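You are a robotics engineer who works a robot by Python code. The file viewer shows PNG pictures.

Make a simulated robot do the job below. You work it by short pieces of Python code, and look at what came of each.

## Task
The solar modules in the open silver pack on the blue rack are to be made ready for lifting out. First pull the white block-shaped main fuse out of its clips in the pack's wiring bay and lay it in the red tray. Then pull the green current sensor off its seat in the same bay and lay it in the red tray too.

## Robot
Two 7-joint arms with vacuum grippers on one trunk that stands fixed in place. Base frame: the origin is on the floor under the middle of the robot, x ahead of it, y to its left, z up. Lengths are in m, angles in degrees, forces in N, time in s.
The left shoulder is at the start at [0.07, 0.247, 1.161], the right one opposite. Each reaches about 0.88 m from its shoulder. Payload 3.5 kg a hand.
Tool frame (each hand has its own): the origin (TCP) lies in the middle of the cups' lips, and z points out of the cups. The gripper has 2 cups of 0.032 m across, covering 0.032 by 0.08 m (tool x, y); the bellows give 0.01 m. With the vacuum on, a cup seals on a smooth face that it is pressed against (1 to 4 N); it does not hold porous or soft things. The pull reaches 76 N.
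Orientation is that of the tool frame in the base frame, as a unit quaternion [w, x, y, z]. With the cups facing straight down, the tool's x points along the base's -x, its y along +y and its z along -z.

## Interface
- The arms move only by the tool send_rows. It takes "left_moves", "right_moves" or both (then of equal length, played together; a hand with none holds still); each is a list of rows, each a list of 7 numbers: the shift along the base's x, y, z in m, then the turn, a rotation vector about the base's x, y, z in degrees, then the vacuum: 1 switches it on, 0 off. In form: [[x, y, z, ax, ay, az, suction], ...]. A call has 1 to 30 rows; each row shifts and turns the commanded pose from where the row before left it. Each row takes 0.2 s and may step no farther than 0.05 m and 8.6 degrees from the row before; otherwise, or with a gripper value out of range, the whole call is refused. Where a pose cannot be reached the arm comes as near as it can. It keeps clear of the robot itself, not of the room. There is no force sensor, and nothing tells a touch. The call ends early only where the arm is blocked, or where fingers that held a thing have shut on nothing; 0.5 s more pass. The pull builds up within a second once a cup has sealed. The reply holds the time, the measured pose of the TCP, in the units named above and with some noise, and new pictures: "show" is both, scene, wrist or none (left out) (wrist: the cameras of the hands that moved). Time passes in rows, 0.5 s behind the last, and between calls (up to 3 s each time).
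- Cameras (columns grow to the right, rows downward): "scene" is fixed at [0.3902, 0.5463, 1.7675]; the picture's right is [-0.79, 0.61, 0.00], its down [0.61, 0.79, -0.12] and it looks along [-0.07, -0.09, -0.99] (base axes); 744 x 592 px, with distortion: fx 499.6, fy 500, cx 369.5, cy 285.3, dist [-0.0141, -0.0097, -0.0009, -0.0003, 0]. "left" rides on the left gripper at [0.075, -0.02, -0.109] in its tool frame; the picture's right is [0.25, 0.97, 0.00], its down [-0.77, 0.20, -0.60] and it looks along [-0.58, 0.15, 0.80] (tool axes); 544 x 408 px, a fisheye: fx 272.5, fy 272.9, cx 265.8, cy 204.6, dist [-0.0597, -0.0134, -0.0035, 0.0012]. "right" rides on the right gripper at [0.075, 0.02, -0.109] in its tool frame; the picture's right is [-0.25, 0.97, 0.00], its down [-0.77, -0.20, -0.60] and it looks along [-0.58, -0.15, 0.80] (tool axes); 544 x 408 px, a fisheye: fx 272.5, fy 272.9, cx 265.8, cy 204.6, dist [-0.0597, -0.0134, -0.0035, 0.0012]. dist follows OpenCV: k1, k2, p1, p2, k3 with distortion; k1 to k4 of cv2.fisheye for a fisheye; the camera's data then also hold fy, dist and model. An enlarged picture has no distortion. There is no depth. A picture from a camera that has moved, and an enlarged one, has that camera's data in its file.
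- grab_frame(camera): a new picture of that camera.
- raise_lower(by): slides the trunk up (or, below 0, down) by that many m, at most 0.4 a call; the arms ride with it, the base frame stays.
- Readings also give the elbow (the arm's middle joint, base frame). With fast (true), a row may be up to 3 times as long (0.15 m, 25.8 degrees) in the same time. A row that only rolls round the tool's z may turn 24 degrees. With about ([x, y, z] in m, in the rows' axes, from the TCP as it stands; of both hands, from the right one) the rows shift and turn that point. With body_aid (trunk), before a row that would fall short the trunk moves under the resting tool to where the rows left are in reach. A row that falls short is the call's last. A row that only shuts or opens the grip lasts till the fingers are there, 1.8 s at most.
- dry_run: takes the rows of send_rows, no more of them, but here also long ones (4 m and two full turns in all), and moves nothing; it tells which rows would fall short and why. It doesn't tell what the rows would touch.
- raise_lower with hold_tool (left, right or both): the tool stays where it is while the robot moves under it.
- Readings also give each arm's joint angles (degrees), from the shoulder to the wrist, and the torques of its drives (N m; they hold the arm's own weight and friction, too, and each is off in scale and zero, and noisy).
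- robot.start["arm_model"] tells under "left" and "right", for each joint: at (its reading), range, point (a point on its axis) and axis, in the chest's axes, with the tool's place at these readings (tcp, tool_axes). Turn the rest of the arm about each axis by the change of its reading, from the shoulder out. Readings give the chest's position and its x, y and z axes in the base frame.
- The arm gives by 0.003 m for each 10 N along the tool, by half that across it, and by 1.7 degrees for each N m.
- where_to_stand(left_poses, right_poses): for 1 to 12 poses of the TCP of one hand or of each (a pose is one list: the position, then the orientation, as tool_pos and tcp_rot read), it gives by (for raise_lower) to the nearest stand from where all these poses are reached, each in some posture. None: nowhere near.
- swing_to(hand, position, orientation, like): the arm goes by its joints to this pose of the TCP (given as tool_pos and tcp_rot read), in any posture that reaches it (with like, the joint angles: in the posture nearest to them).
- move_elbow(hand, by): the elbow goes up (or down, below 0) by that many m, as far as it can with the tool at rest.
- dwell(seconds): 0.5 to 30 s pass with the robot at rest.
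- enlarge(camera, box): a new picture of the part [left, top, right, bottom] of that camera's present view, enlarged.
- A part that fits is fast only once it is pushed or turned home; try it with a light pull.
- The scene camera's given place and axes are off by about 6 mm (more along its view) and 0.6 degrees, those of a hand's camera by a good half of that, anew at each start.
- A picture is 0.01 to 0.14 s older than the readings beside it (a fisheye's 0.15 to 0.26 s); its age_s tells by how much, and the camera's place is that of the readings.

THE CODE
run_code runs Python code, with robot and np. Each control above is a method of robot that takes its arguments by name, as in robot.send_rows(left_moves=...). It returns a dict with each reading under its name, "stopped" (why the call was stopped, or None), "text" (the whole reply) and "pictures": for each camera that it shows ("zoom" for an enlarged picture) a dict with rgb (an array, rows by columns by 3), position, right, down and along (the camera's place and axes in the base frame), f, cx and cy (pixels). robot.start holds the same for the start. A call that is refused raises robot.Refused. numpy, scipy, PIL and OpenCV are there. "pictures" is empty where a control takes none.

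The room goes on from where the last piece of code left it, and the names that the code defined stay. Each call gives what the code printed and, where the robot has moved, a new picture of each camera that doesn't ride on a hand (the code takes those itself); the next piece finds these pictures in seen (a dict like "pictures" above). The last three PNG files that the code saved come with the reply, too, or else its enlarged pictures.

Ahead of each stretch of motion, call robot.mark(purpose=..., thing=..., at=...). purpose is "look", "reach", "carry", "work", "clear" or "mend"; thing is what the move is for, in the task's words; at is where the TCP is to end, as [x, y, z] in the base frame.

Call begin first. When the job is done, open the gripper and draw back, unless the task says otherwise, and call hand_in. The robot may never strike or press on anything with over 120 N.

Request:
begin()

```text
The code runs in /workdir/runs/start0.
time_s: 0.0
left_tool_pos: [0.1943, 0.623, 1.0138]
left_tcp_rot: [0.0, 0.0, 1.0, -0.001]
left_joint angles: [146.7, 20.2, -83.9, 119.3, -36.9, -31.0, -62.2]
left_joint torques: [8.97, -11.03, -3.9, -4.12, -0.03, 0.19, 0.04]
left_elbow: [0.2521, 0.3968, 1.4291]
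right_tool_pos: [0.4829, 0.0661, 1.0233]
right_tcp_rot: [0.001, 0.0, 1.0, -0.001]
right_joint angles: [124.9, -6.9, 66.2, 87.3, 63.1, -35.9, 5.5]
right_joint torques: [18.75, 5.15, 6.67, -4.15, -0.07, 0.06, -0.02]
right_elbow: [0.3667, -0.1738, 1.349]
trunk travel left (down, up): [-0.657, 0.183]
chest position: [-0.0011, 0.0006, 1.1611]
chest axes: [[1.0, 0.0004, -0.0001], [-0.0004, 1.0, -0.0002], [0.0001, 0.0002, 1.0]]
at 0 s; pictures: scene
```

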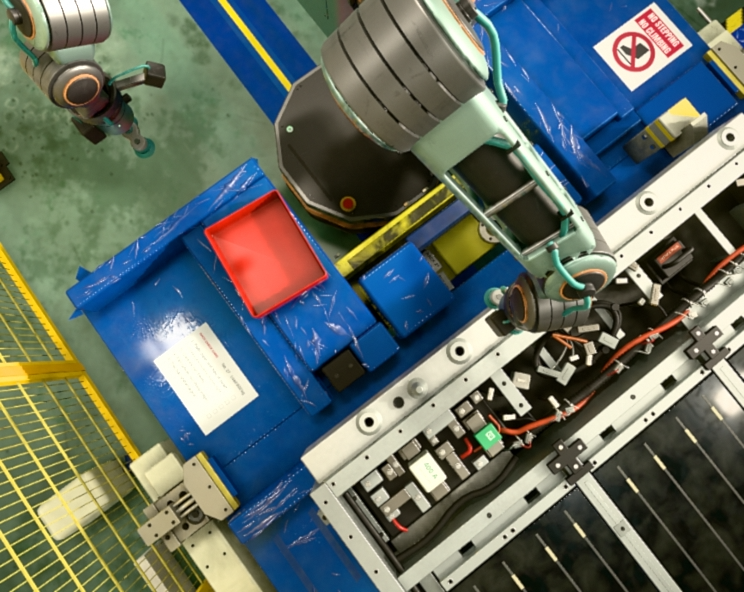

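```python
from PIL import Image
print(robot.start.keys())
print(robot.start['text'])
print(robot.start['arm_model'])
def save(p,n): Image.fromarray(p['rgb']).save(n)
z1=robot.enlarge(camera='scene',box=[340,380,540,560]); 
print(z1['text']); 
p=z1['pictures']['zoom']; print({k:v for k,v in p.items() if k!='rgb'}, p['rgb'].shape)
save(p,'a.png')
z2=robot.enlarge(camera='scene',box=[140,170,380,450]); save(z2['pictures']['zoom'],'b.png')
```

```text
dict_keys(['stopped', 'text', 'time_s', 'left_tool_pos', 'left_tcp_rot', 'left_joint angles', 'left_joint torques', 'left_elbow', 'right_tool_pos', 'right_tcp_rot', 'right_joint angles', 'right_joint torques', 'right_elbow', 'trunk travel left (down, up)', 'chest position', 'chest axes', 'pictures', 'arm_model'])
time_s: 0.0
left_tool_pos: [0.1943, 0.623, 1.0138]
left_tcp_rot: [0.0, 0.0, 1.0, -0.001]
left_joint angles: [146.7, 20.2, -83.9, 119.3, -36.9, -31.0, -62.2]
left_joint torques: [8.97, -11.03, -3.9, -4.12, -0.03, 0.19, 0.04]
left_elbow: [0.2521, 0.3968, 1.4291]
right_tool_pos: [0.4829, 0.0661, 1.0233]
right_tcp_rot: [0.001, 0.0, 1.0, -0.001]
right_joint angles: [124.9, -6.9, 66.2, 87.3, 63.1, -35.9, 5.5]
right_joint torques: [18.75, 5.15, 6.67, -4.15, -0.07, 0.06, -0.02]
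right_elbow: [0.3667, -0.1738, 1.349]
trunk travel left (down, up): [-0.657, 0.183]
chest position: [-0.0011, 0.0006, 1.1611]
chest axes: [[1.0, 0.0004, -0.0001], [-0.0004, 1.0, -0.0002], [0.0001, 0.0002, 1.0]]
{'left': {'at': [146.72, 20.23, -83.93, 119.26, -36.95, -31.03, -62.15], 'range': [[-66.0, 170.0], [-23.0, 147.0], [-147.0, 147.0], [2.0, 144.0], [-84.0, 84.0], [-115.0, 115.0], [-172.0, 172.0]], 'point': [[0.0699, 0.1739, 0.0001], [0.0699, 0.2464, 0.0001], [0.125, 0.2835, 0.0842], [0.2507, 0.3989, 0.2697], [0.1763, 0.5876, 0.1104], [0.195, 0.6231, 0.0439], [0.195, 0.6231, -0.0111]], 'axis': [[0.0, -1.0, -0.0002], [-0.8361, -0.0001, 0.5486], [-0.5148, -0.3455, -0.7846], [-0.8514, 0.0992, 0.515], [0.4002, 0.7575, 0.5158], [0.8842, -0.4671, -0.0001], [-0.0001, -0.0003, 1.0]], 'slides': [False, False, False, False, False, False, False], 'tcp': [0.195, 0.6231, -0.1461], 'tool_axes': [[-1.0, 0.0, -0.0001], [0.0, 1.0, 0.0003], [0.0001, 0.0003, -1.0]]}, 'right': {'at': [124.89, -6.94, 66.19, 87.26, 63.07, -35.87, 5.46], 'range': [[-66.0, 170.0], [-23.0, 147.0], [-147.0, 147.0], [2.0, 144.0], [-84.0, 84.0], [-115.0, 115.0], [-172.0, 172.0]], 'point': [[0.0699, -0.1745, 0.0], [0.0699, -0.247, 0.0], [0.1571, -0.2341, 0.0609], [0.3651, -0.1757, 0.1907], [0.436, 0.0605, 0.1151], [0.4813, 0.0649, 0.0521], [0.4813, 0.0649, -0.0029]], 'axis': [[0.0, -1.0, -0.0002], [0.5722, 0.0002, -0.8201], [0.8141, 0.1207, 0.568], [-0.5635, 0.4005, 0.7226], [-0.8065, -0.0771, -0.5862], [0.0955, -0.9954, -0.0006], [0.0002, 0.0006, -1.0]], 'slides': [False, False, False, False, False, False, False], 'tcp': [0.4814, 0.065, -0.1379], 'tool_axes': [[-1.0, -0.0004, -0.0002], [-0.0004, 1.0, 0.0006], [0.0002, 0.0006, -1.0]]}}
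3.23 times; it has an f, cx and cy of its own
{'position': array([0.3902, 0.5463, 1.7675]), 'right': array([-0.791 ,  0.6119,  0.    ]), 'down': array([ 0.6077,  0.7855, -0.1171]), 'along': array([-0.0717, -0.0927, -0.9931]), 'f': 1615.8, 'cx': 141.5, 'cy': -306.4, 'age_s': 0.091} (590, 744, 3)
at 0 s; pictures: a.png, b.png
```

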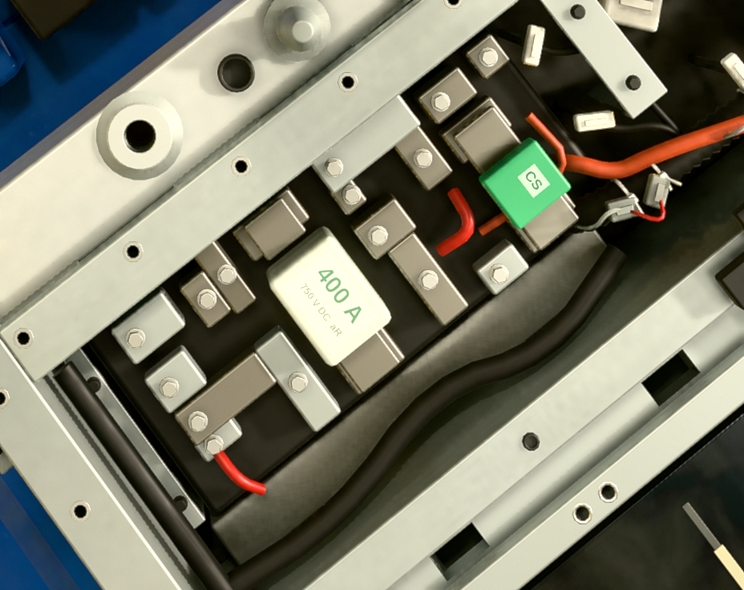

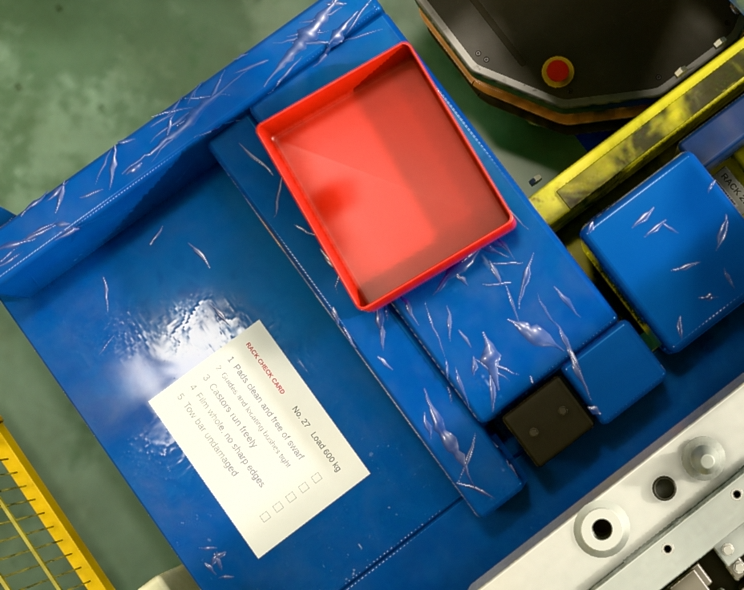

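```python
L0=robot.grab_frame(camera='left')['pictures']['left']; R0=robot.grab_frame(camera='right')['pictures']['right']
S0=robot.grab_frame(camera='scene')['pictures']['scene']
for p in (L0,R0,S0): print({k:v for k,v in p.items() if k!='rgb'})
Image.fromarray(L0['rgb']).resize((1088,816),Image.LANCZOS).save('a.png')
Image.fromarray(R0['rgb']).resize((1088,816),Image.LANCZOS).save('b.png')
ZF=robot.enlarge(camera='scene',box=[395,405,519,504])['pictures']['zoom']; save(ZF,'c.png')
print({k:v for k,v in ZF.items() if k!='rgb'})
```

```text
{'position': array([0.1199, 0.6045, 1.1232]), 'right': array([-2.527e-01,  9.676e-01,  1.000e-04]), 'down': array([0.7713, 0.2014, 0.6038]), 'along': array([ 0.5842,  0.1527, -0.7971]), 'f': 272.5, 'cx': 265.8, 'cy': 204.6, 'fy': 272.9, 'dist': array([-0.0597, -0.0134, -0.0035,  0.0012]), 'model': 'fisheye', 'age_s': 0.233}
{'position': array([0.4064, 0.0861, 1.1321]), 'right': array([ 2.503e-01,  9.682e-01, -9.000e-04]), 'down': array([ 0.772 , -0.1989,  0.6037]), 'along': array([ 0.5843, -0.1518, -0.7972]), 'f': 272.5, 'cx': 265.8, 'cy': 204.6, 'fy': 272.9, 'dist': array([-0.0597, -0.0134, -0.0035,  0.0012]), 'model': 'fisheye', 'age_s': 0.178}
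{'position': array([0.3902, 0.5463, 1.7675]), 'right': array([-0.791 ,  0.6119,  0.    ]), 'down': array([ 0.6077,  0.7855, -0.1171]), 'along': array([-0.0717, -0.0927, -0.9931]), 'f': 499.6, 'cx': 369.5, 'cy': 285.3, 'fy': 500.0, 'dist': array([-0.0141, -0.0097, -0.0009, -0.0003,  0.    ]), 'model': 'radial', 'age_s': 0.091}
{'position': array([0.3902, 0.5463, 1.7675]), 'right': array([-0.791 ,  0.6119,  0.    ]), 'down': array([ 0.6077,  0.7855, -0.1171]), 'along': array([-0.0717, -0.0927, -0.9931]), 'f': 2944.1, 'cx': -146.7, 'cy': -705.9, 'age_s': 0.091}
at 0 s; pictures: a.png, b.png, c.png
```

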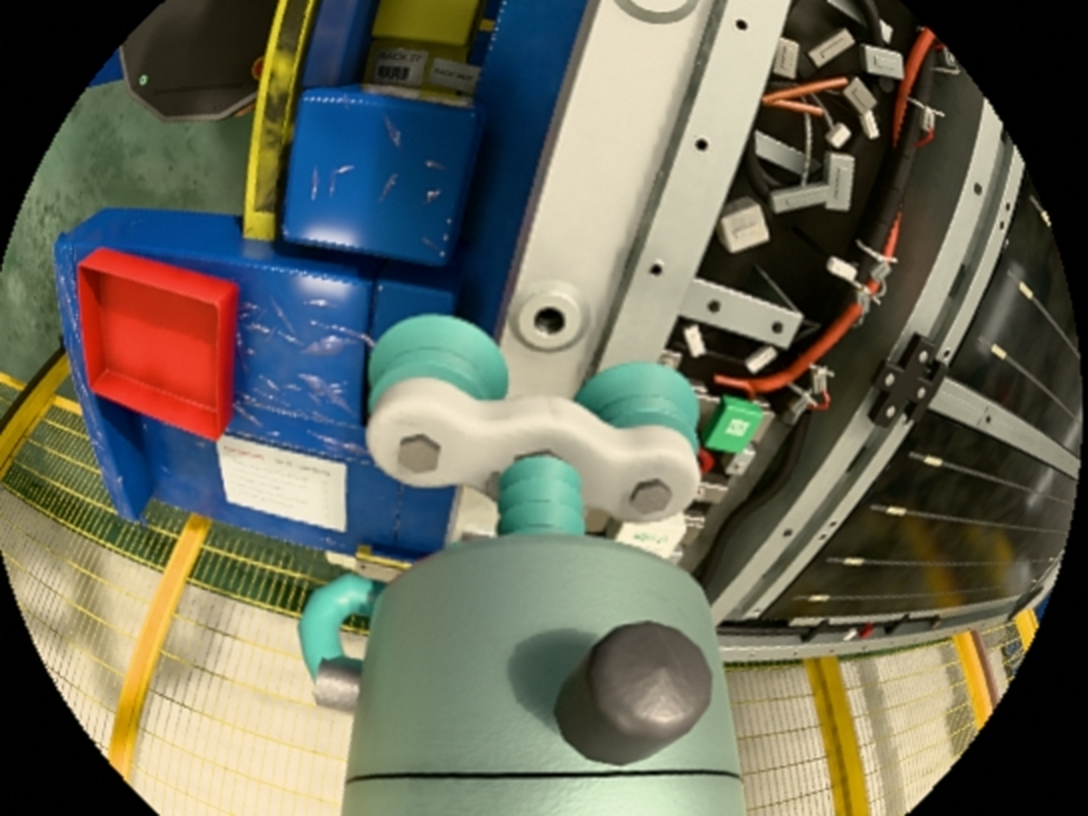

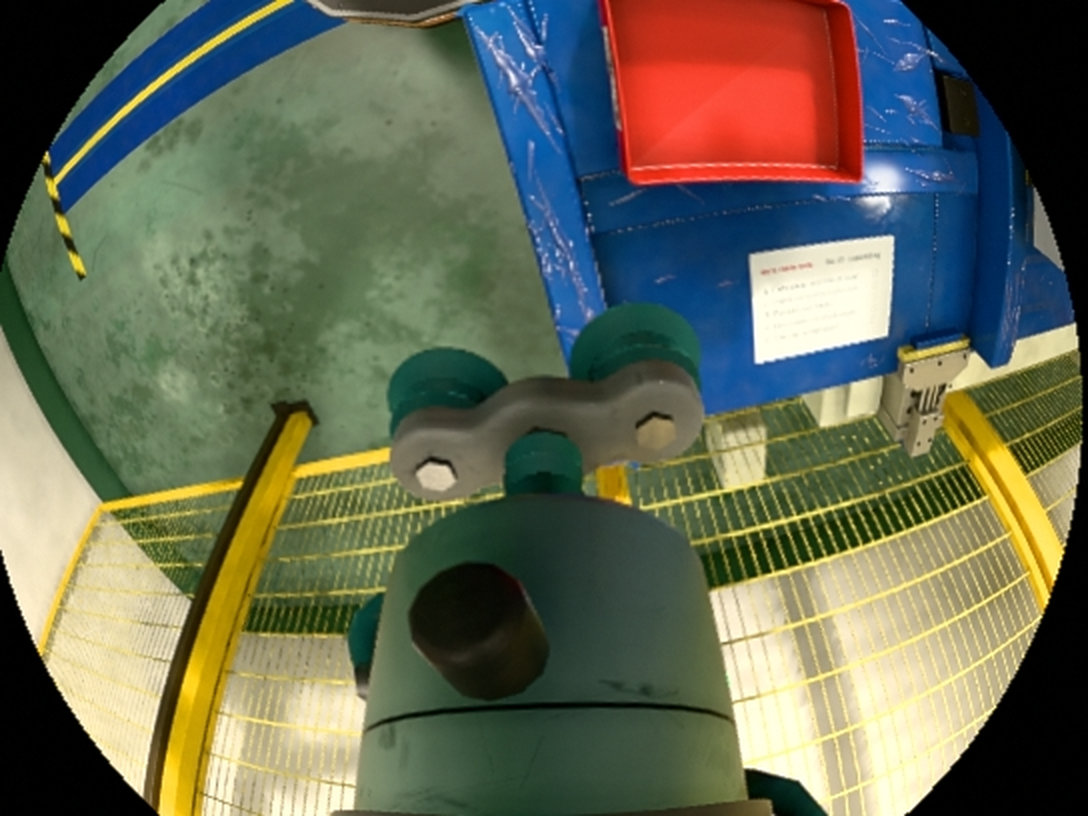

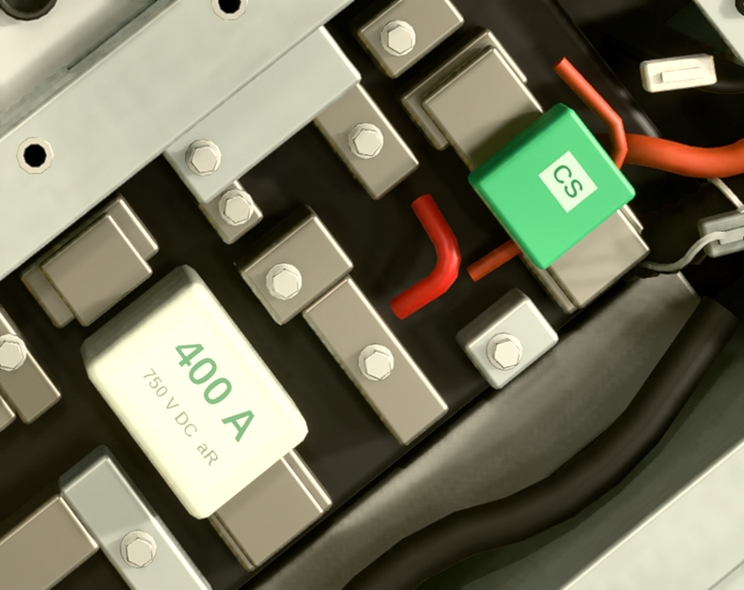

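```python
ZL=robot.enlarge(camera='left',box=[290,170,430,300])['pictures']['zoom']; save(ZL,'a.png')
ZLT=robot.enlarge(camera='left',box=[20,105,150,235])['pictures']['zoom']; save(ZLT,'b.png')
ZST=robot.enlarge(camera='scene',box=[180,180,360,330])['pictures']['zoom']; save(ZST,'c.png')
for p in (ZL,ZLT,ZST): print({k:v for k,v in p.items() if k!='rgb'},p['rgb'].shape)
```

```text
{'position': array([0.1199, 0.6045, 1.1232]), 'right': array([-2.527e-01,  9.676e-01,  1.000e-04]), 'down': array([0.7713, 0.2014, 0.6038]), 'along': array([ 0.5842,  0.1527, -0.7971]), 'f': 808.6, 'cx': -72.4, 'cy': 154.1, 'age_s': 0.233} (544, 544, 3)
{'position': array([0.1199, 0.6045, 1.1232]), 'right': array([-2.527e-01,  9.676e-01,  1.000e-04]), 'down': array([0.7713, 0.2014, 0.6038]), 'along': array([ 0.5842,  0.1527, -0.7971]), 'f': 444.6, 'cx': 748.8, 'cy': 382.8, 'age_s': 0.233} (544, 544, 3)
{'position': array([0.3902, 0.5463, 1.7675]), 'right': array([-0.791 ,  0.6119,  0.    ]), 'down': array([ 0.6077,  0.7855, -0.1171]), 'along': array([-0.0717, -0.0927, -0.9931]), 'f': 1962.1, 'cx': 763.5, 'cy': 413.8, 'age_s': 0.091} (590, 744, 3)
at 0 s; pictures: a.png, b.png, c.png
```

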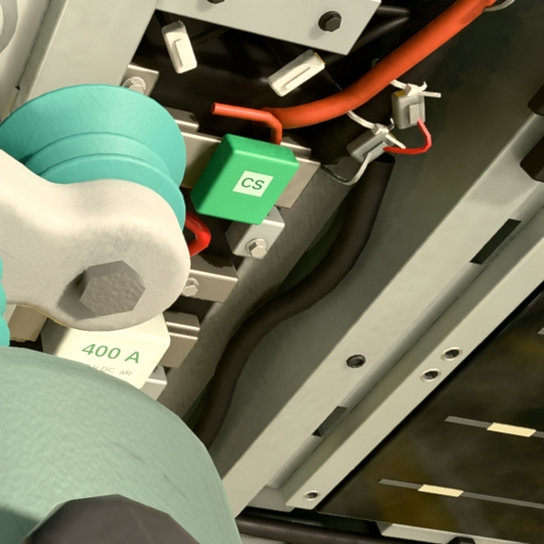

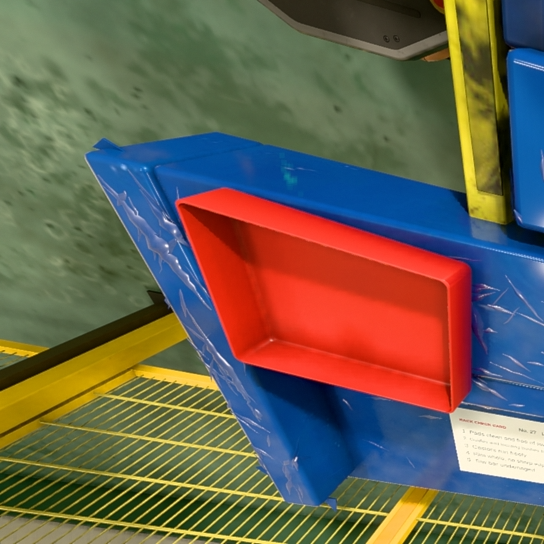

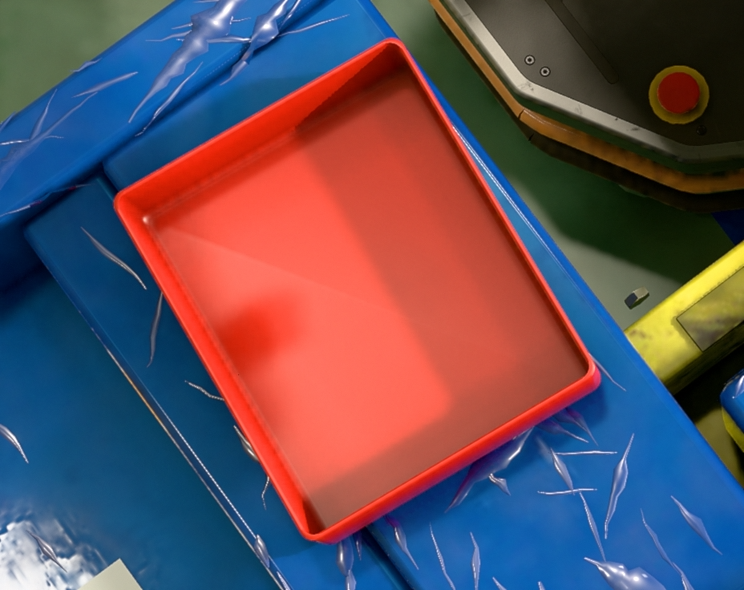

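```python
import cv2
def ray(p,u,v):
    if p.get('model')=='fisheye':
        K=np.array([[p['f'],0,p['cx']],[0,p['fy'],p['cy']],[0,0,1]])
        x,y=cv2.fisheye.undistortPoints(np.array([[[u,v]]],float),K,np.array(p['dist']))[0,0]
    elif p.get('model')=='radial':
        K=np.array([[p['f'],0,p['cx']],[0,p['fy'],p['cy']],[0,0,1]])
        x,y=cv2.undistortPoints(np.array([[[u,v]]],float),K,np.array(p['dist']))[0,0]
    else: x,y=(u-p['cx'])/p['f'],(v-p['cy'])/p['f']
    d=x*p['right']+y*p['down']+p['along']; return np.array(p['position']),d/np.linalg.norm(d)
def tri(*obs):
    A=np.zeros((3,3));b=np.zeros(3);rs=[ray(*o) for o in obs]
    for o,d in rs:
        M=np.eye(3)-np.outer(d,d);A+=M;b+=M@o
    X=np.linalg.solve(A,b)
    return X.round(4),[round(float(np.linalg.norm(np.cross(X-o,d))),4) for o,d in rs]
def onz(p,u,v,z):
    o,d=ray(p,u,v); return (o+d*(z-o[2])/d[2]).round(4)
def proj(p,X):
    r=np.array(X)-p['position']; c=np.array([r@p['right'],r@p['down'],r@p['along']])
    if p.get('model')=='fisheye':
        K=np.array([[p['f'],0,p['cx']],[0,p['fy'],p['cy']],[0,0,1]])
        return cv2.fisheye.projectPoints(c.reshape(1,1,3),np.zeros(3),np.zeros(3),K,np.array(p['dist']))[0].ravel()
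    if p.get('model')=='radial':
        K=np.array([[p['f'],0,p['cx']],[0,p['fy'],p['cy']],[0,0,1]])
        return cv2.projectPoints(c.reshape(1,1,3),np.zeros(3),np.zeros(3),K,np.array(p['dist']))[0].ravel()
    return np.array([p['cx']+p['f']*c[0]/c[2],p['cy']+p['f']*c[1]/c[2]])
print('CS',tri((ZF,568,181),(ZL,252,184)))
print('A',tri((ZF,240,427),(ZL,133,356)))
print('4',tri((ZF,189,354),(ZL,88,350)))
print('bolt',tri((ZF,505,353),(ZL,258,249)))
print('bolt2',tri((ZF,376,362),(ZL,190,288)))
print('wire end',tri((ZF,561,63),(ZL,215,108)))
for a,b in [((117,202),(238,360)),((397,41),(178,202)),((598,378),(450,283)),((314,540),(451,411))]:
    print('tray',tri((ZST,*a),(ZLT,*b)))
print('tray floor',tri((ZST,148,220),(ZLT,272,339)))
print('tray R', tri((ZST,117,202),(R0,631/2,182/2)), tri((ZST,314,540),(R0,861/2,179/2)))
```

```text
CS (array([0.3162, 0.8144, 0.826 ]), [0.0004, 0.0004])
A (array([0.4428, 0.808 , 0.8303]), [0.0001, 0.0001])
4 (array([0.4417, 0.7805, 0.8327]), [0.0004, 0.0004])
bolt (array([0.3637, 0.8469, 0.8138]), [0.0011, 0.0011])
bolt2 (array([0.3974, 0.8236, 0.8163]), [0.001, 0.001])
wire end (array([0.293 , 0.7908, 0.8037]), [0.0001, 0.0001])
tray (array([0.52  , 0.1426, 0.7271]), [0.0017, 0.0017])
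tray (array([0.3463, 0.1636, 0.7289]), [0.0023, 0.0023])
tray (array([0.371 , 0.3755, 0.7232]), [0.0042, 0.0042])
tray (array([0.5439, 0.3531, 0.7232]), [0.0032, 0.0032])
tray floor (array([0.5171, 0.1462, 0.6875]), [0.0019, 0.0019])
tray R (array([0.521 , 0.1375, 0.708 ]), [0.0025, 0.0025]) (array([0.5428, 0.3549, 0.7121]), [0.0042, 0.0042])
at 0 s; pictures: none, as the robot has not moved
```

```python
for uv in [(191,275),(308,432),(203,519),(86,358)]: print('fuse',onz(ZF,*uv,0.831))
for uv in [(566,106),(636,193),(545,268),(474,180)]: print('cs',onz(ZF,*uv,0.826))
ZS=z1['pictures']['zoom']
ZL2=robot.enlarge(camera='left',box=[300,0,480,180])['pictures']['zoom']; save(ZL2,'a.png')
ZF2=robot.enlarge(camera='scene',box=[395,440,465,500])['pictures']['zoom']; save(ZF2,'b.png')
ZF3=robot.enlarge(camera='scene',box=[455,405,525,465])['pictures']['zoom']; save(ZF3,'c.png')
```

```text
fuse [0.4265 0.7633 0.831 ]
fuse [0.4272 0.8217 0.831 ]
fuse [0.4686 0.8221 0.831 ]
fuse [0.4674 0.7629 0.831 ]
cs [0.3024 0.7961 0.826 ]
cs [0.3019 0.8298 0.826 ]
cs [0.3386 0.83   0.826 ]
cs [0.3393 0.7959 0.826 ]
at 0 s; pictures: a.png, b.png, c.png
```

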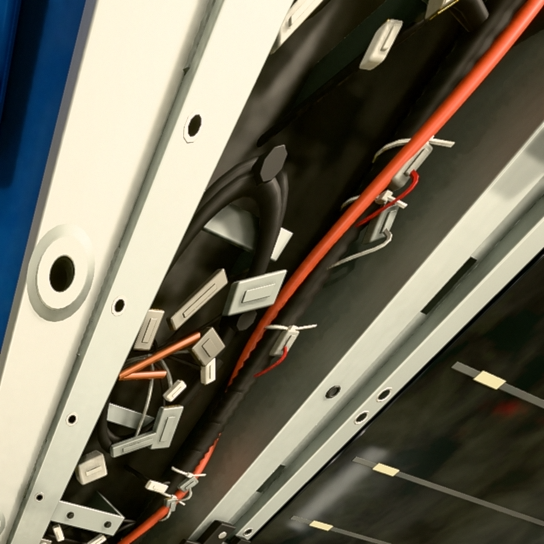

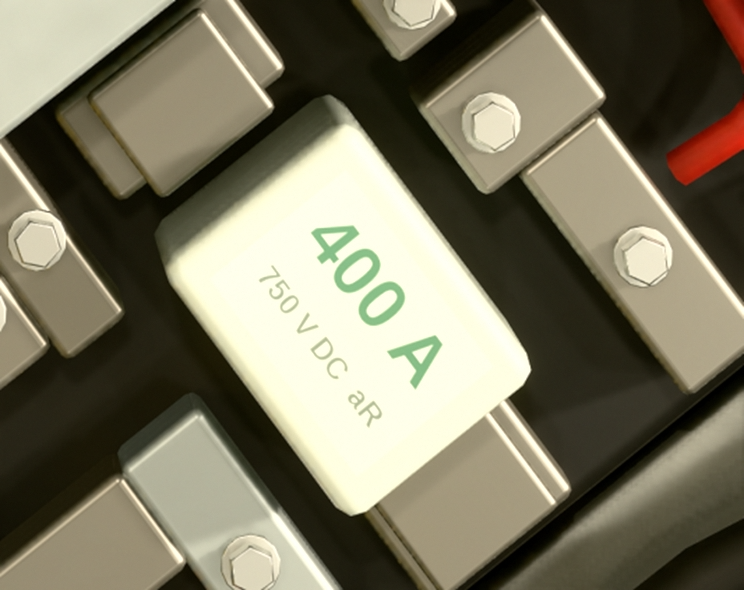

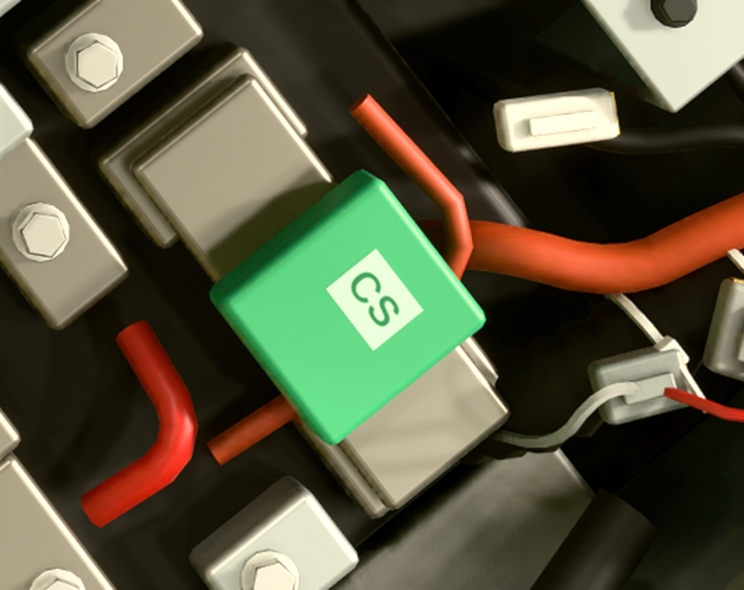

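```python
ZC1=robot.enlarge(camera='left',box=[175,140,270,235])['pictures']['zoom']
ZC2=robot.enlarge(camera='left',box=[270,160,365,255])['pictures']['zoom']
st=robot.grab_frame(camera='left'); print(st.keys())
from scipy.spatial.transform import Rotation as Rot
def Rq(q): return Rot.from_quat([q[1],q[2],q[3],q[0]]).as_matrix()
T0=np.array(robot.start['left_tool_pos']); Q0=Rq(robot.start['left_tcp_rot'])
ims=[]
for Z in (ZC1,ZC2):
    im=Z['rgb'].copy()
    for s in (-1,1):
        for a in np.linspace(0,2*np.pi,60):
            u,v=proj(Z,T0+Q0@np.array([0.016*np.cos(a),s*0.024+0.016*np.sin(a),0]))
            cv2.circle(im,(int(round(u)),int(round(v))),1,(255,0,0),-1)
    ims.append(im)
Image.fromarray(np.hstack(ims)).save('a.png')
print('wall hole',tri((ZS,454,2),(L0,657/2,269/2)),tri((S0,459,351),(L0,548/2,320/2)), tri((ZS,531,441),(ZL,356,361)),tri((ZS,608,492),(ZL,451,353)),tri((ZS,582,513),(ZL,431,375)))
print(robot.dry_run(left_moves=[[0.253,0.1935,-0.12,0,0,0,0],[0,0,-0.066,0,0,0,0],[0,0,0.12,0,0,0,0],[0,-0.5,0,0,0,0,0],[0,0,-0.24,0,0,0,0]])['text'])
```

```text
dict_keys(['stopped', 'text', 'taken', 'pictures'])
wall hole (array([0.2691, 0.7459, 0.6798]), [0.0122, 0.0122]) (array([0.2663, 0.6556, 0.8307]), [0.0025, 0.0025]) (array([0.4057, 0.9183, 0.8401]), [0.0019, 0.0019]) (array([0.3889, 0.9658, 0.8383]), [0.0024, 0.0024]) (array([0.407 , 0.9652, 0.8394]), [0.0027, 0.0027])
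left hand would fall short: row 2 (row 2: the arm is stretched; short by 0.023 m and 0.0 degrees; another posture of the arm reaches the last pose; with body_aid the robot looks for a place from which the rows are in reach)
at 0 s; pictures: scene, a.png
```

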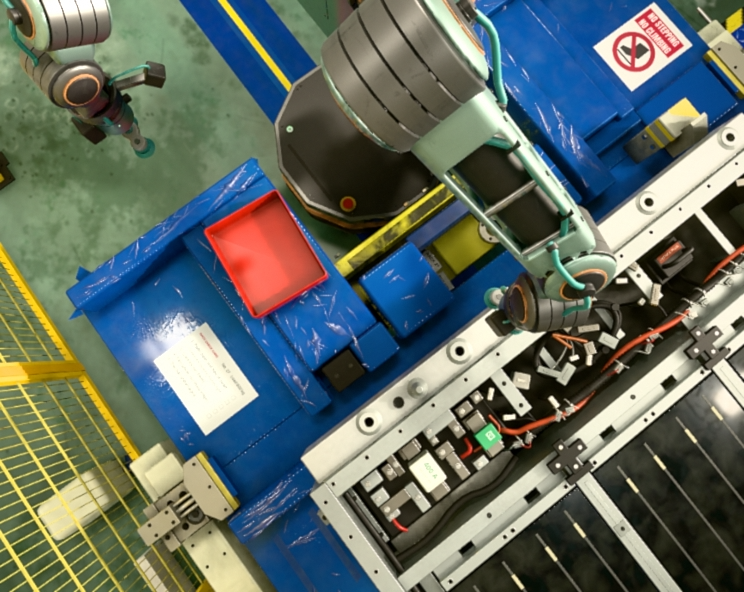

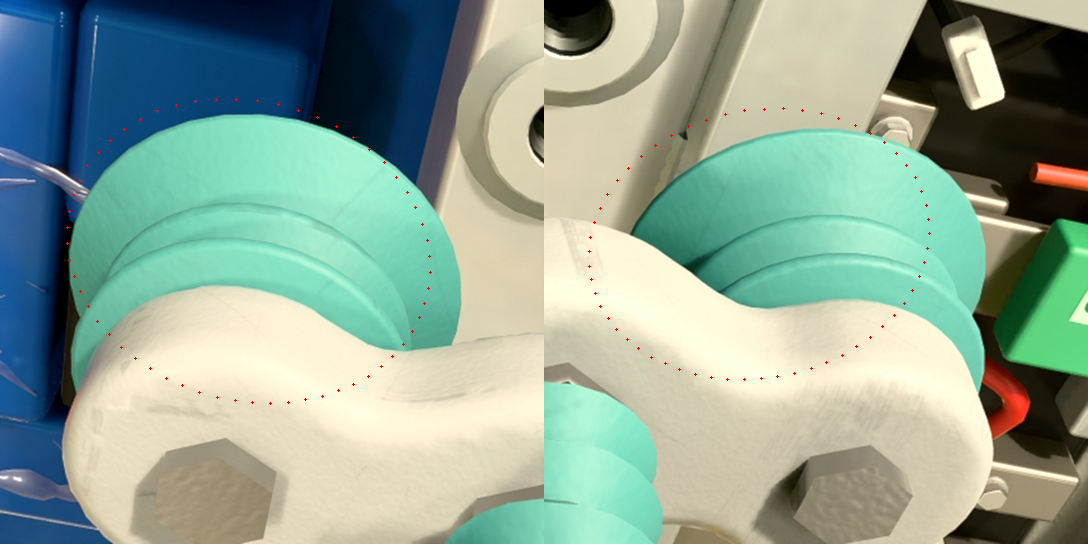

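```python
from scipy.optimize import least_squares
from scipy.ndimage import map_coordinates, gaussian_filter
def rim(Z,c,angs):
    hsv=cv2.cvtColor(Z['rgb'],cv2.COLOR_RGB2HSV).astype(float)
    m=((hsv[...,0]>70)&(hsv[...,0]<97)&(hsv[...,1]>70)&(hsv[...,2]>75)).astype(float)
    m=gaussian_filter(m,1.0); pts=[]
    for a in np.radians(angs):
        r=np.arange(100,230,0.25); u=c[0]+r*np.cos(a); v=c[1]-r*np.sin(a)
        s=map_coordinates(m,[v,u],order=1); i=np.where((s[:-1]>0.5)&(s[1:]<=0.5))[0]
        if len(i): pts.append((u[i[0]],v[i[0]]))
    return np.array(pts)
r1=rim(ZC1,(265,275),np.arange(-15,182,4)); r2=rim(ZC2,(258,275),np.arange(-8,163,4))
def campose_tool(p,T,Q): return Q.T@(p['position']-T), Q.T@np.array([p['right'],p['down'],p['along']]).T
ct,cR=campose_tool(L0,T0,Q0); print(ct,cR)
def res(x,fixr=True):
    t=ct+x[:3]; R=Rot.from_rotvec(x[3:6]).as_matrix()@cR; out=[]
    for Z,pts,s in ((ZC1,r1,-1),(ZC2,r2,1)):
        d=np.c_[(pts[:,0]-Z['cx'])/Z['f'],(pts[:,1]-Z['cy'])/Z['f'],np.ones(len(pts))]@R.T
        P=t+d*((0-t[2])/d[:,2])[:,None]
        out+=list((np.hypot(P[:,0],P[:,1]-s*0.024)-(0.016+(0 if fixr else x[6])))/0.0001)
    return np.r_[out,x[:3]/0.004,x[3:6]/np.radians(0.35),x[6]/0.001]
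for f in (True,False):
    s=least_squares(res,np.zeros(7),args=(f,),loss='soft_l1'); print(s.x[:3].round(4),np.degrees(s.x[3:6]).round(2),s.x[6].round(5),np.std(s.fun[:-7]))
ims=[]
for Z,pts in ((ZC1,r1),(ZC2,r2)):
    im=Z['rgb'].copy()
    for u,v in pts: cv2.circle(im,(int(round(u)),int(round(v))),1,(255,0,0),-1)
    ims.append(im)
Image.fromarray(np.hstack(ims)).save('a.png')
print('wall edge',onz(ZF,0,278,0.84),onz(ZF,165,152,0.84))
print(robot.dry_run(left_moves=[[0.253,0.1455,-0.12,0,0,0,0],[0,0,-0.070,0,0,0,0],[0,0,0.12,0,0,0,0],[0,-0.5,0,0,0,0,0],[0,0,-0.24,0,0,0,0]])['text'])
```

```text
[ 0.0744     -0.01871876 -0.10936278] [[ 0.2527     -0.7713     -0.5842    ]
 [ 0.96759786  0.200192    0.15429389]
 [-0.0020352  -0.60420159  0.79679301]]
[-0.0027 -0.0024  0.0075] [-0.2  -0.19  0.  ] 0.0 1.5180745720083935
[-0.004  -0.0012  0.0055] [0.35 1.05 0.24] 0.00043 0.471854849857935
wall edge [0.4728 0.7263 0.84  ] [0.4097 0.7278 0.84  ]
every row is in reach
at 0 s; pictures: scene, a.png
```

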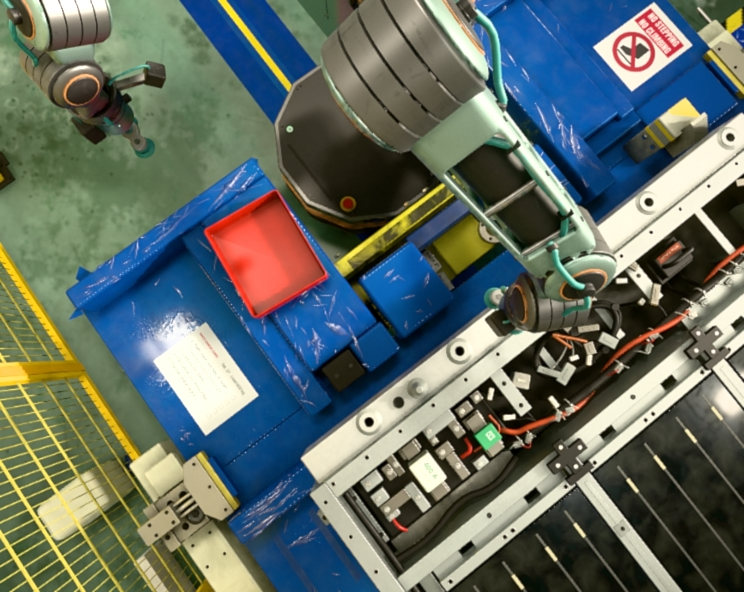

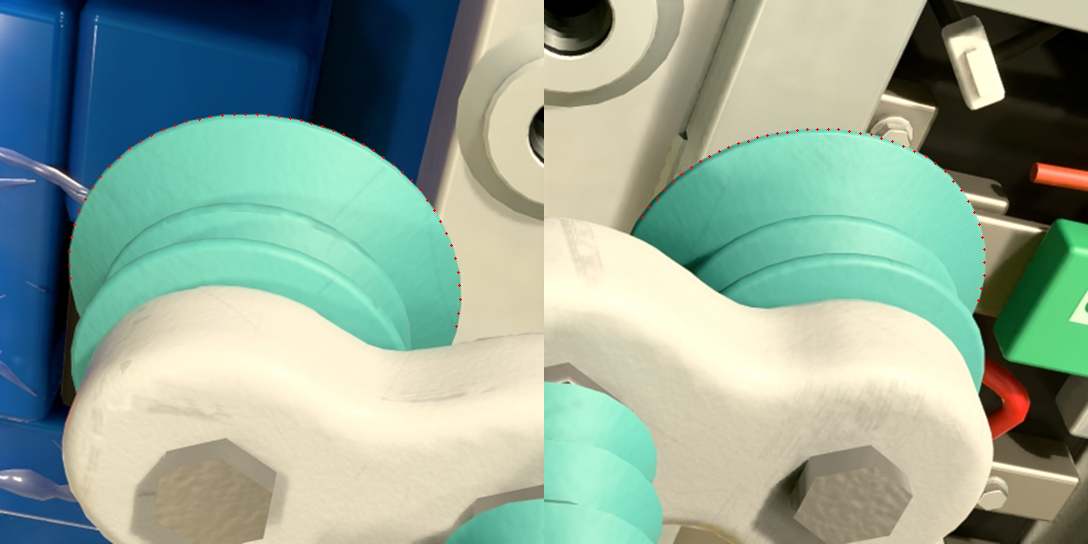

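```python
cmd={'p':np.array([0.1945,0.6232,1.0143]),'yaw':0.0}
def rows_to(pts,yaw=None,vac=0,step=0.04,ease=True):
    """smooth polyline through pts from the commanded pose"""
    P=np.vstack([cmd['p']]+[np.array(p,float) for p in pts])
    for _ in range(3 if len(P)>2 else 0):
        N=[P[0]]
        for i in range(1,len(P)-1):
            a,b=P[i-1]-P[i],P[i+1]-P[i]
            N+= [P[i]+a*min(0.25,0.03/np.linalg.norm(a)),P[i]+b*min(0.25,0.03/np.linalg.norm(b))]
        P=np.array(N+[P[-1]])
    s=np.r_[0,np.cumsum(np.linalg.norm(np.diff(P,axis=0),axis=1))]
    dy=0 if yaw is None else yaw-cmd['yaw']
    n=max(1,int(np.ceil(max(s[-1]/step,abs(dy)/7.5)*1.3)))
    t=np.linspace(0,1,n+1); e=0.5*t+0.5*(1-np.cos(np.pi*t))/2 if ease else t
    X=np.array([np.interp(e*s[-1],s,P[:,k]) for k in range(3)]).T
    return [[*map(float,X[i+1]-X[i]),0,0,float(dy*(e[i+1]-e[i])),vac] for i in range(n)]
def go(pts,yaw=None,vac=0,step=0.04,extra=[],**k):
    r=robot.send_rows(left_moves=rows_to(pts,yaw,vac,step)+extra,**k)
    cmd['p']=np.array(pts[-1],float)
    if yaw is not None: cmd['yaw']=yaw
    print('\n'.join(l for l in r['text'].split('\n') if not l.startswith('right') and not l.startswith('chest axes')),'| stopped:',r['stopped'],'| cmd',cmd)
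    return r
def cupoff(yaw): a=np.radians(yaw); return np.array([-np.sin(a),np.cos(a),0])*0.024
fuse=np.array([0.4474,0.7925,0.831])
robot.mark(purpose='reach',thing='white main fuse',at=list(map(float,fuse-cupoff(-45))))
r1_=go([[0.32,0.705,0.945]],yaw=-25)
L1=robot.grab_frame(camera='left')['pictures']['left']
Image.fromarray(L1['rgb']).resize((1088,816),Image.LANCZOS).save('a.png')
u,v=proj(L1,[0.33,0.80,0.82]); print(u,v)
Z1=robot.enlarge(camera='left',box=[int(u-80),int(v-80),int(u+80),int(v+80)])['pictures']['zoom']; Image.fromarray(Z1['rgb']).resize((1088,1088),Image.LANCZOS).save('b.png')
```

```text
time_s: 1.8
left_tool_pos: [0.3224, 0.7044, 0.9453]
left_tcp_rot: [-0.002, 0.217, 0.976, -0.001]
left_joint angles: [133.2, 32.7, -64.7, 90.0, -37.6, -35.4, -66.6]
left_joint torques: [13.62, -12.32, -4.12, -4.49, 0.01, 0.22, 0.02]
left_elbow: [0.2858, 0.4636, 1.345]
left joints allow a turn about the tool's z of: [120.0, -280.0]
trunk travel left (down, up): [-0.657, 0.183]
chest position: [-0.0012, 0.0004, 1.1611] | stopped: None | cmd {'p': array([0.32 , 0.705, 0.945]), 'yaw': -25}
369.08948292249835 112.85738975690751
at 2 s; pictures: scene, a.png, b.png
```

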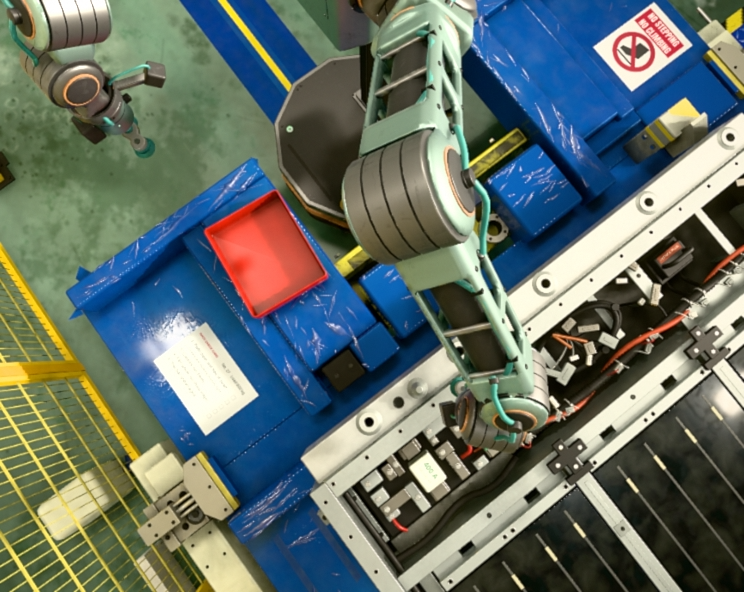

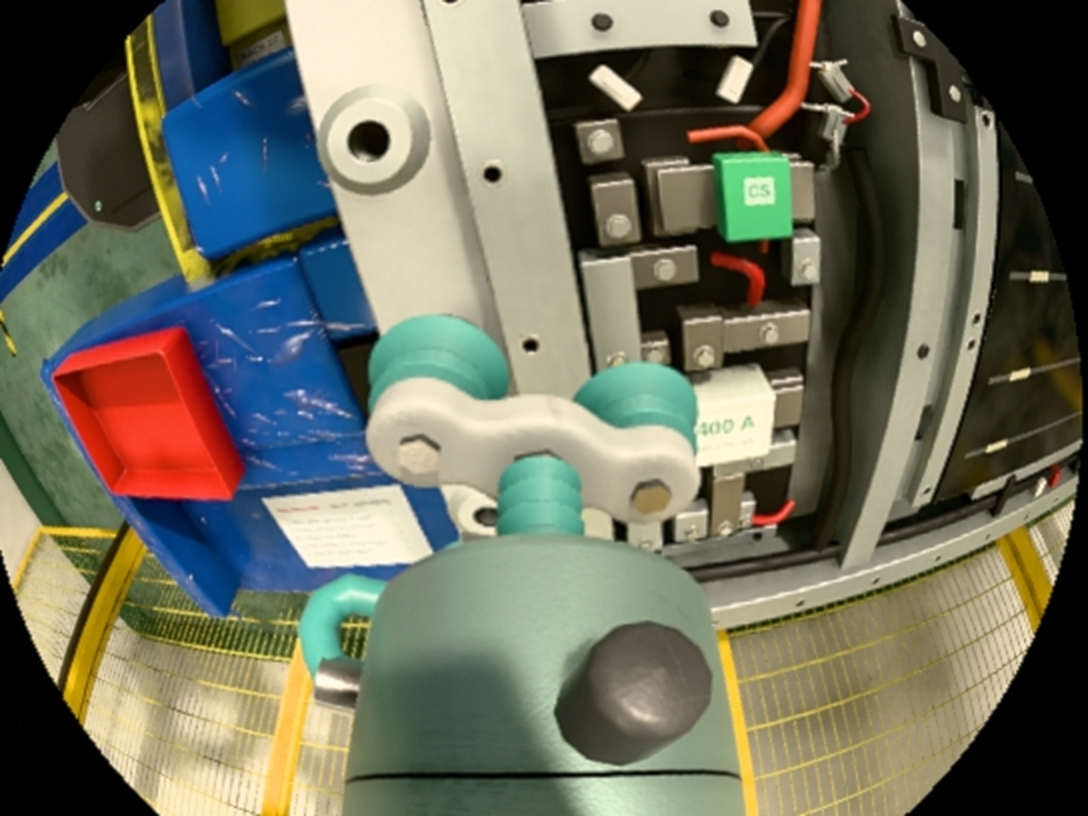

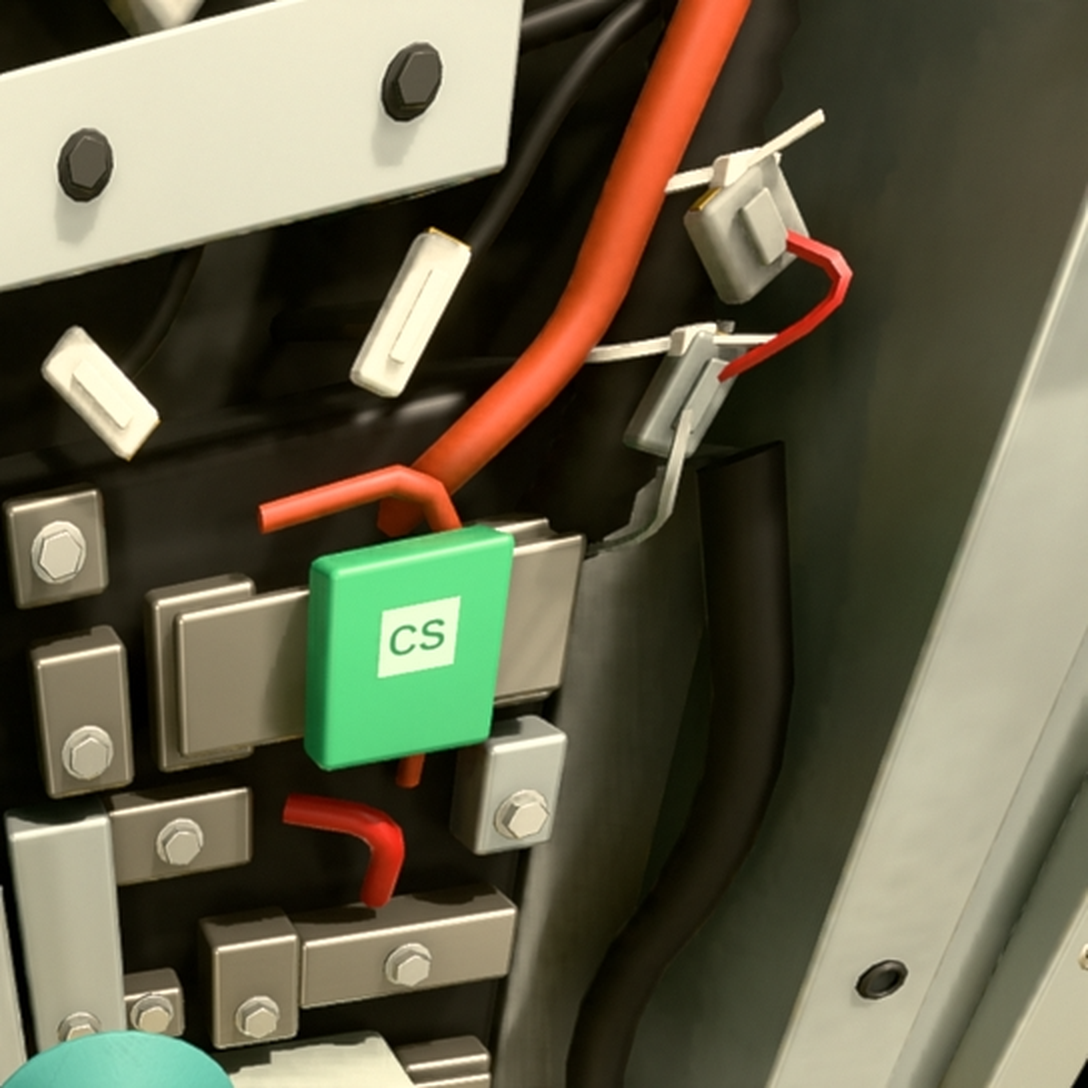

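```python
def big(p,n,s=2): Image.fromarray(p['rgb']).resize((p['rgb'].shape[1]*s,p['rgb'].shape[0]*s),Image.LANCZOS).save(n)
Z1b=robot.enlarge(camera='left',box=[290,140,430,280])['pictures']['zoom']; big(Z1b,'a.png')
Z1t=robot.enlarge(camera='left',box=[20,150,135,265])['pictures']['zoom']
print(Z1['position'],Z1b['position'],L1['position'])
g=fuse-cupoff(-45)
r2_=go([[g[0],g[1],0.895]],yaw=-45)
L2=robot.grab_frame(camera='left')['pictures']['left']; big(L2,'b.png')
u,v=proj(L2,fuse); print(u,v)
Z2=robot.enlarge(camera='left',box=[int(u-80),int(v-110),int(u+90),int(v+60)])['pictures']['zoom']; big(Z2,'c.png')
```

```text
[0.2454 0.718  1.0541] [0.2454 0.718  1.0541] [0.2454 0.718  1.0541]
time_s: 3.5
left_tool_pos: [0.4341, 0.775, 0.8941]
left_tcp_rot: [0.001, 0.381, 0.925, 0.0]
left_joint angles: [113.2, 48.8, -40.5, 46.6, -38.4, -53.2, -69.8]
left_joint torques: [15.44, -7.76, -1.07, -6.4, 0.02, 0.13, 0.08]
left_elbow: [0.2806, 0.529, 1.2269]
left joints allow a turn about the tool's z of: [130.0, -330.0]
trunk travel left (down, up): [-0.657, 0.183]
chest position: [-0.0011, 0.0001, 1.1611] | stopped: None | cmd {'p': array([0.43042944, 0.77552944, 0.895     ]), 'yaw': -45}
298.9607542446443 147.61632444991653
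at 3 s; pictures: scene, a.png, b.png, c.png
```

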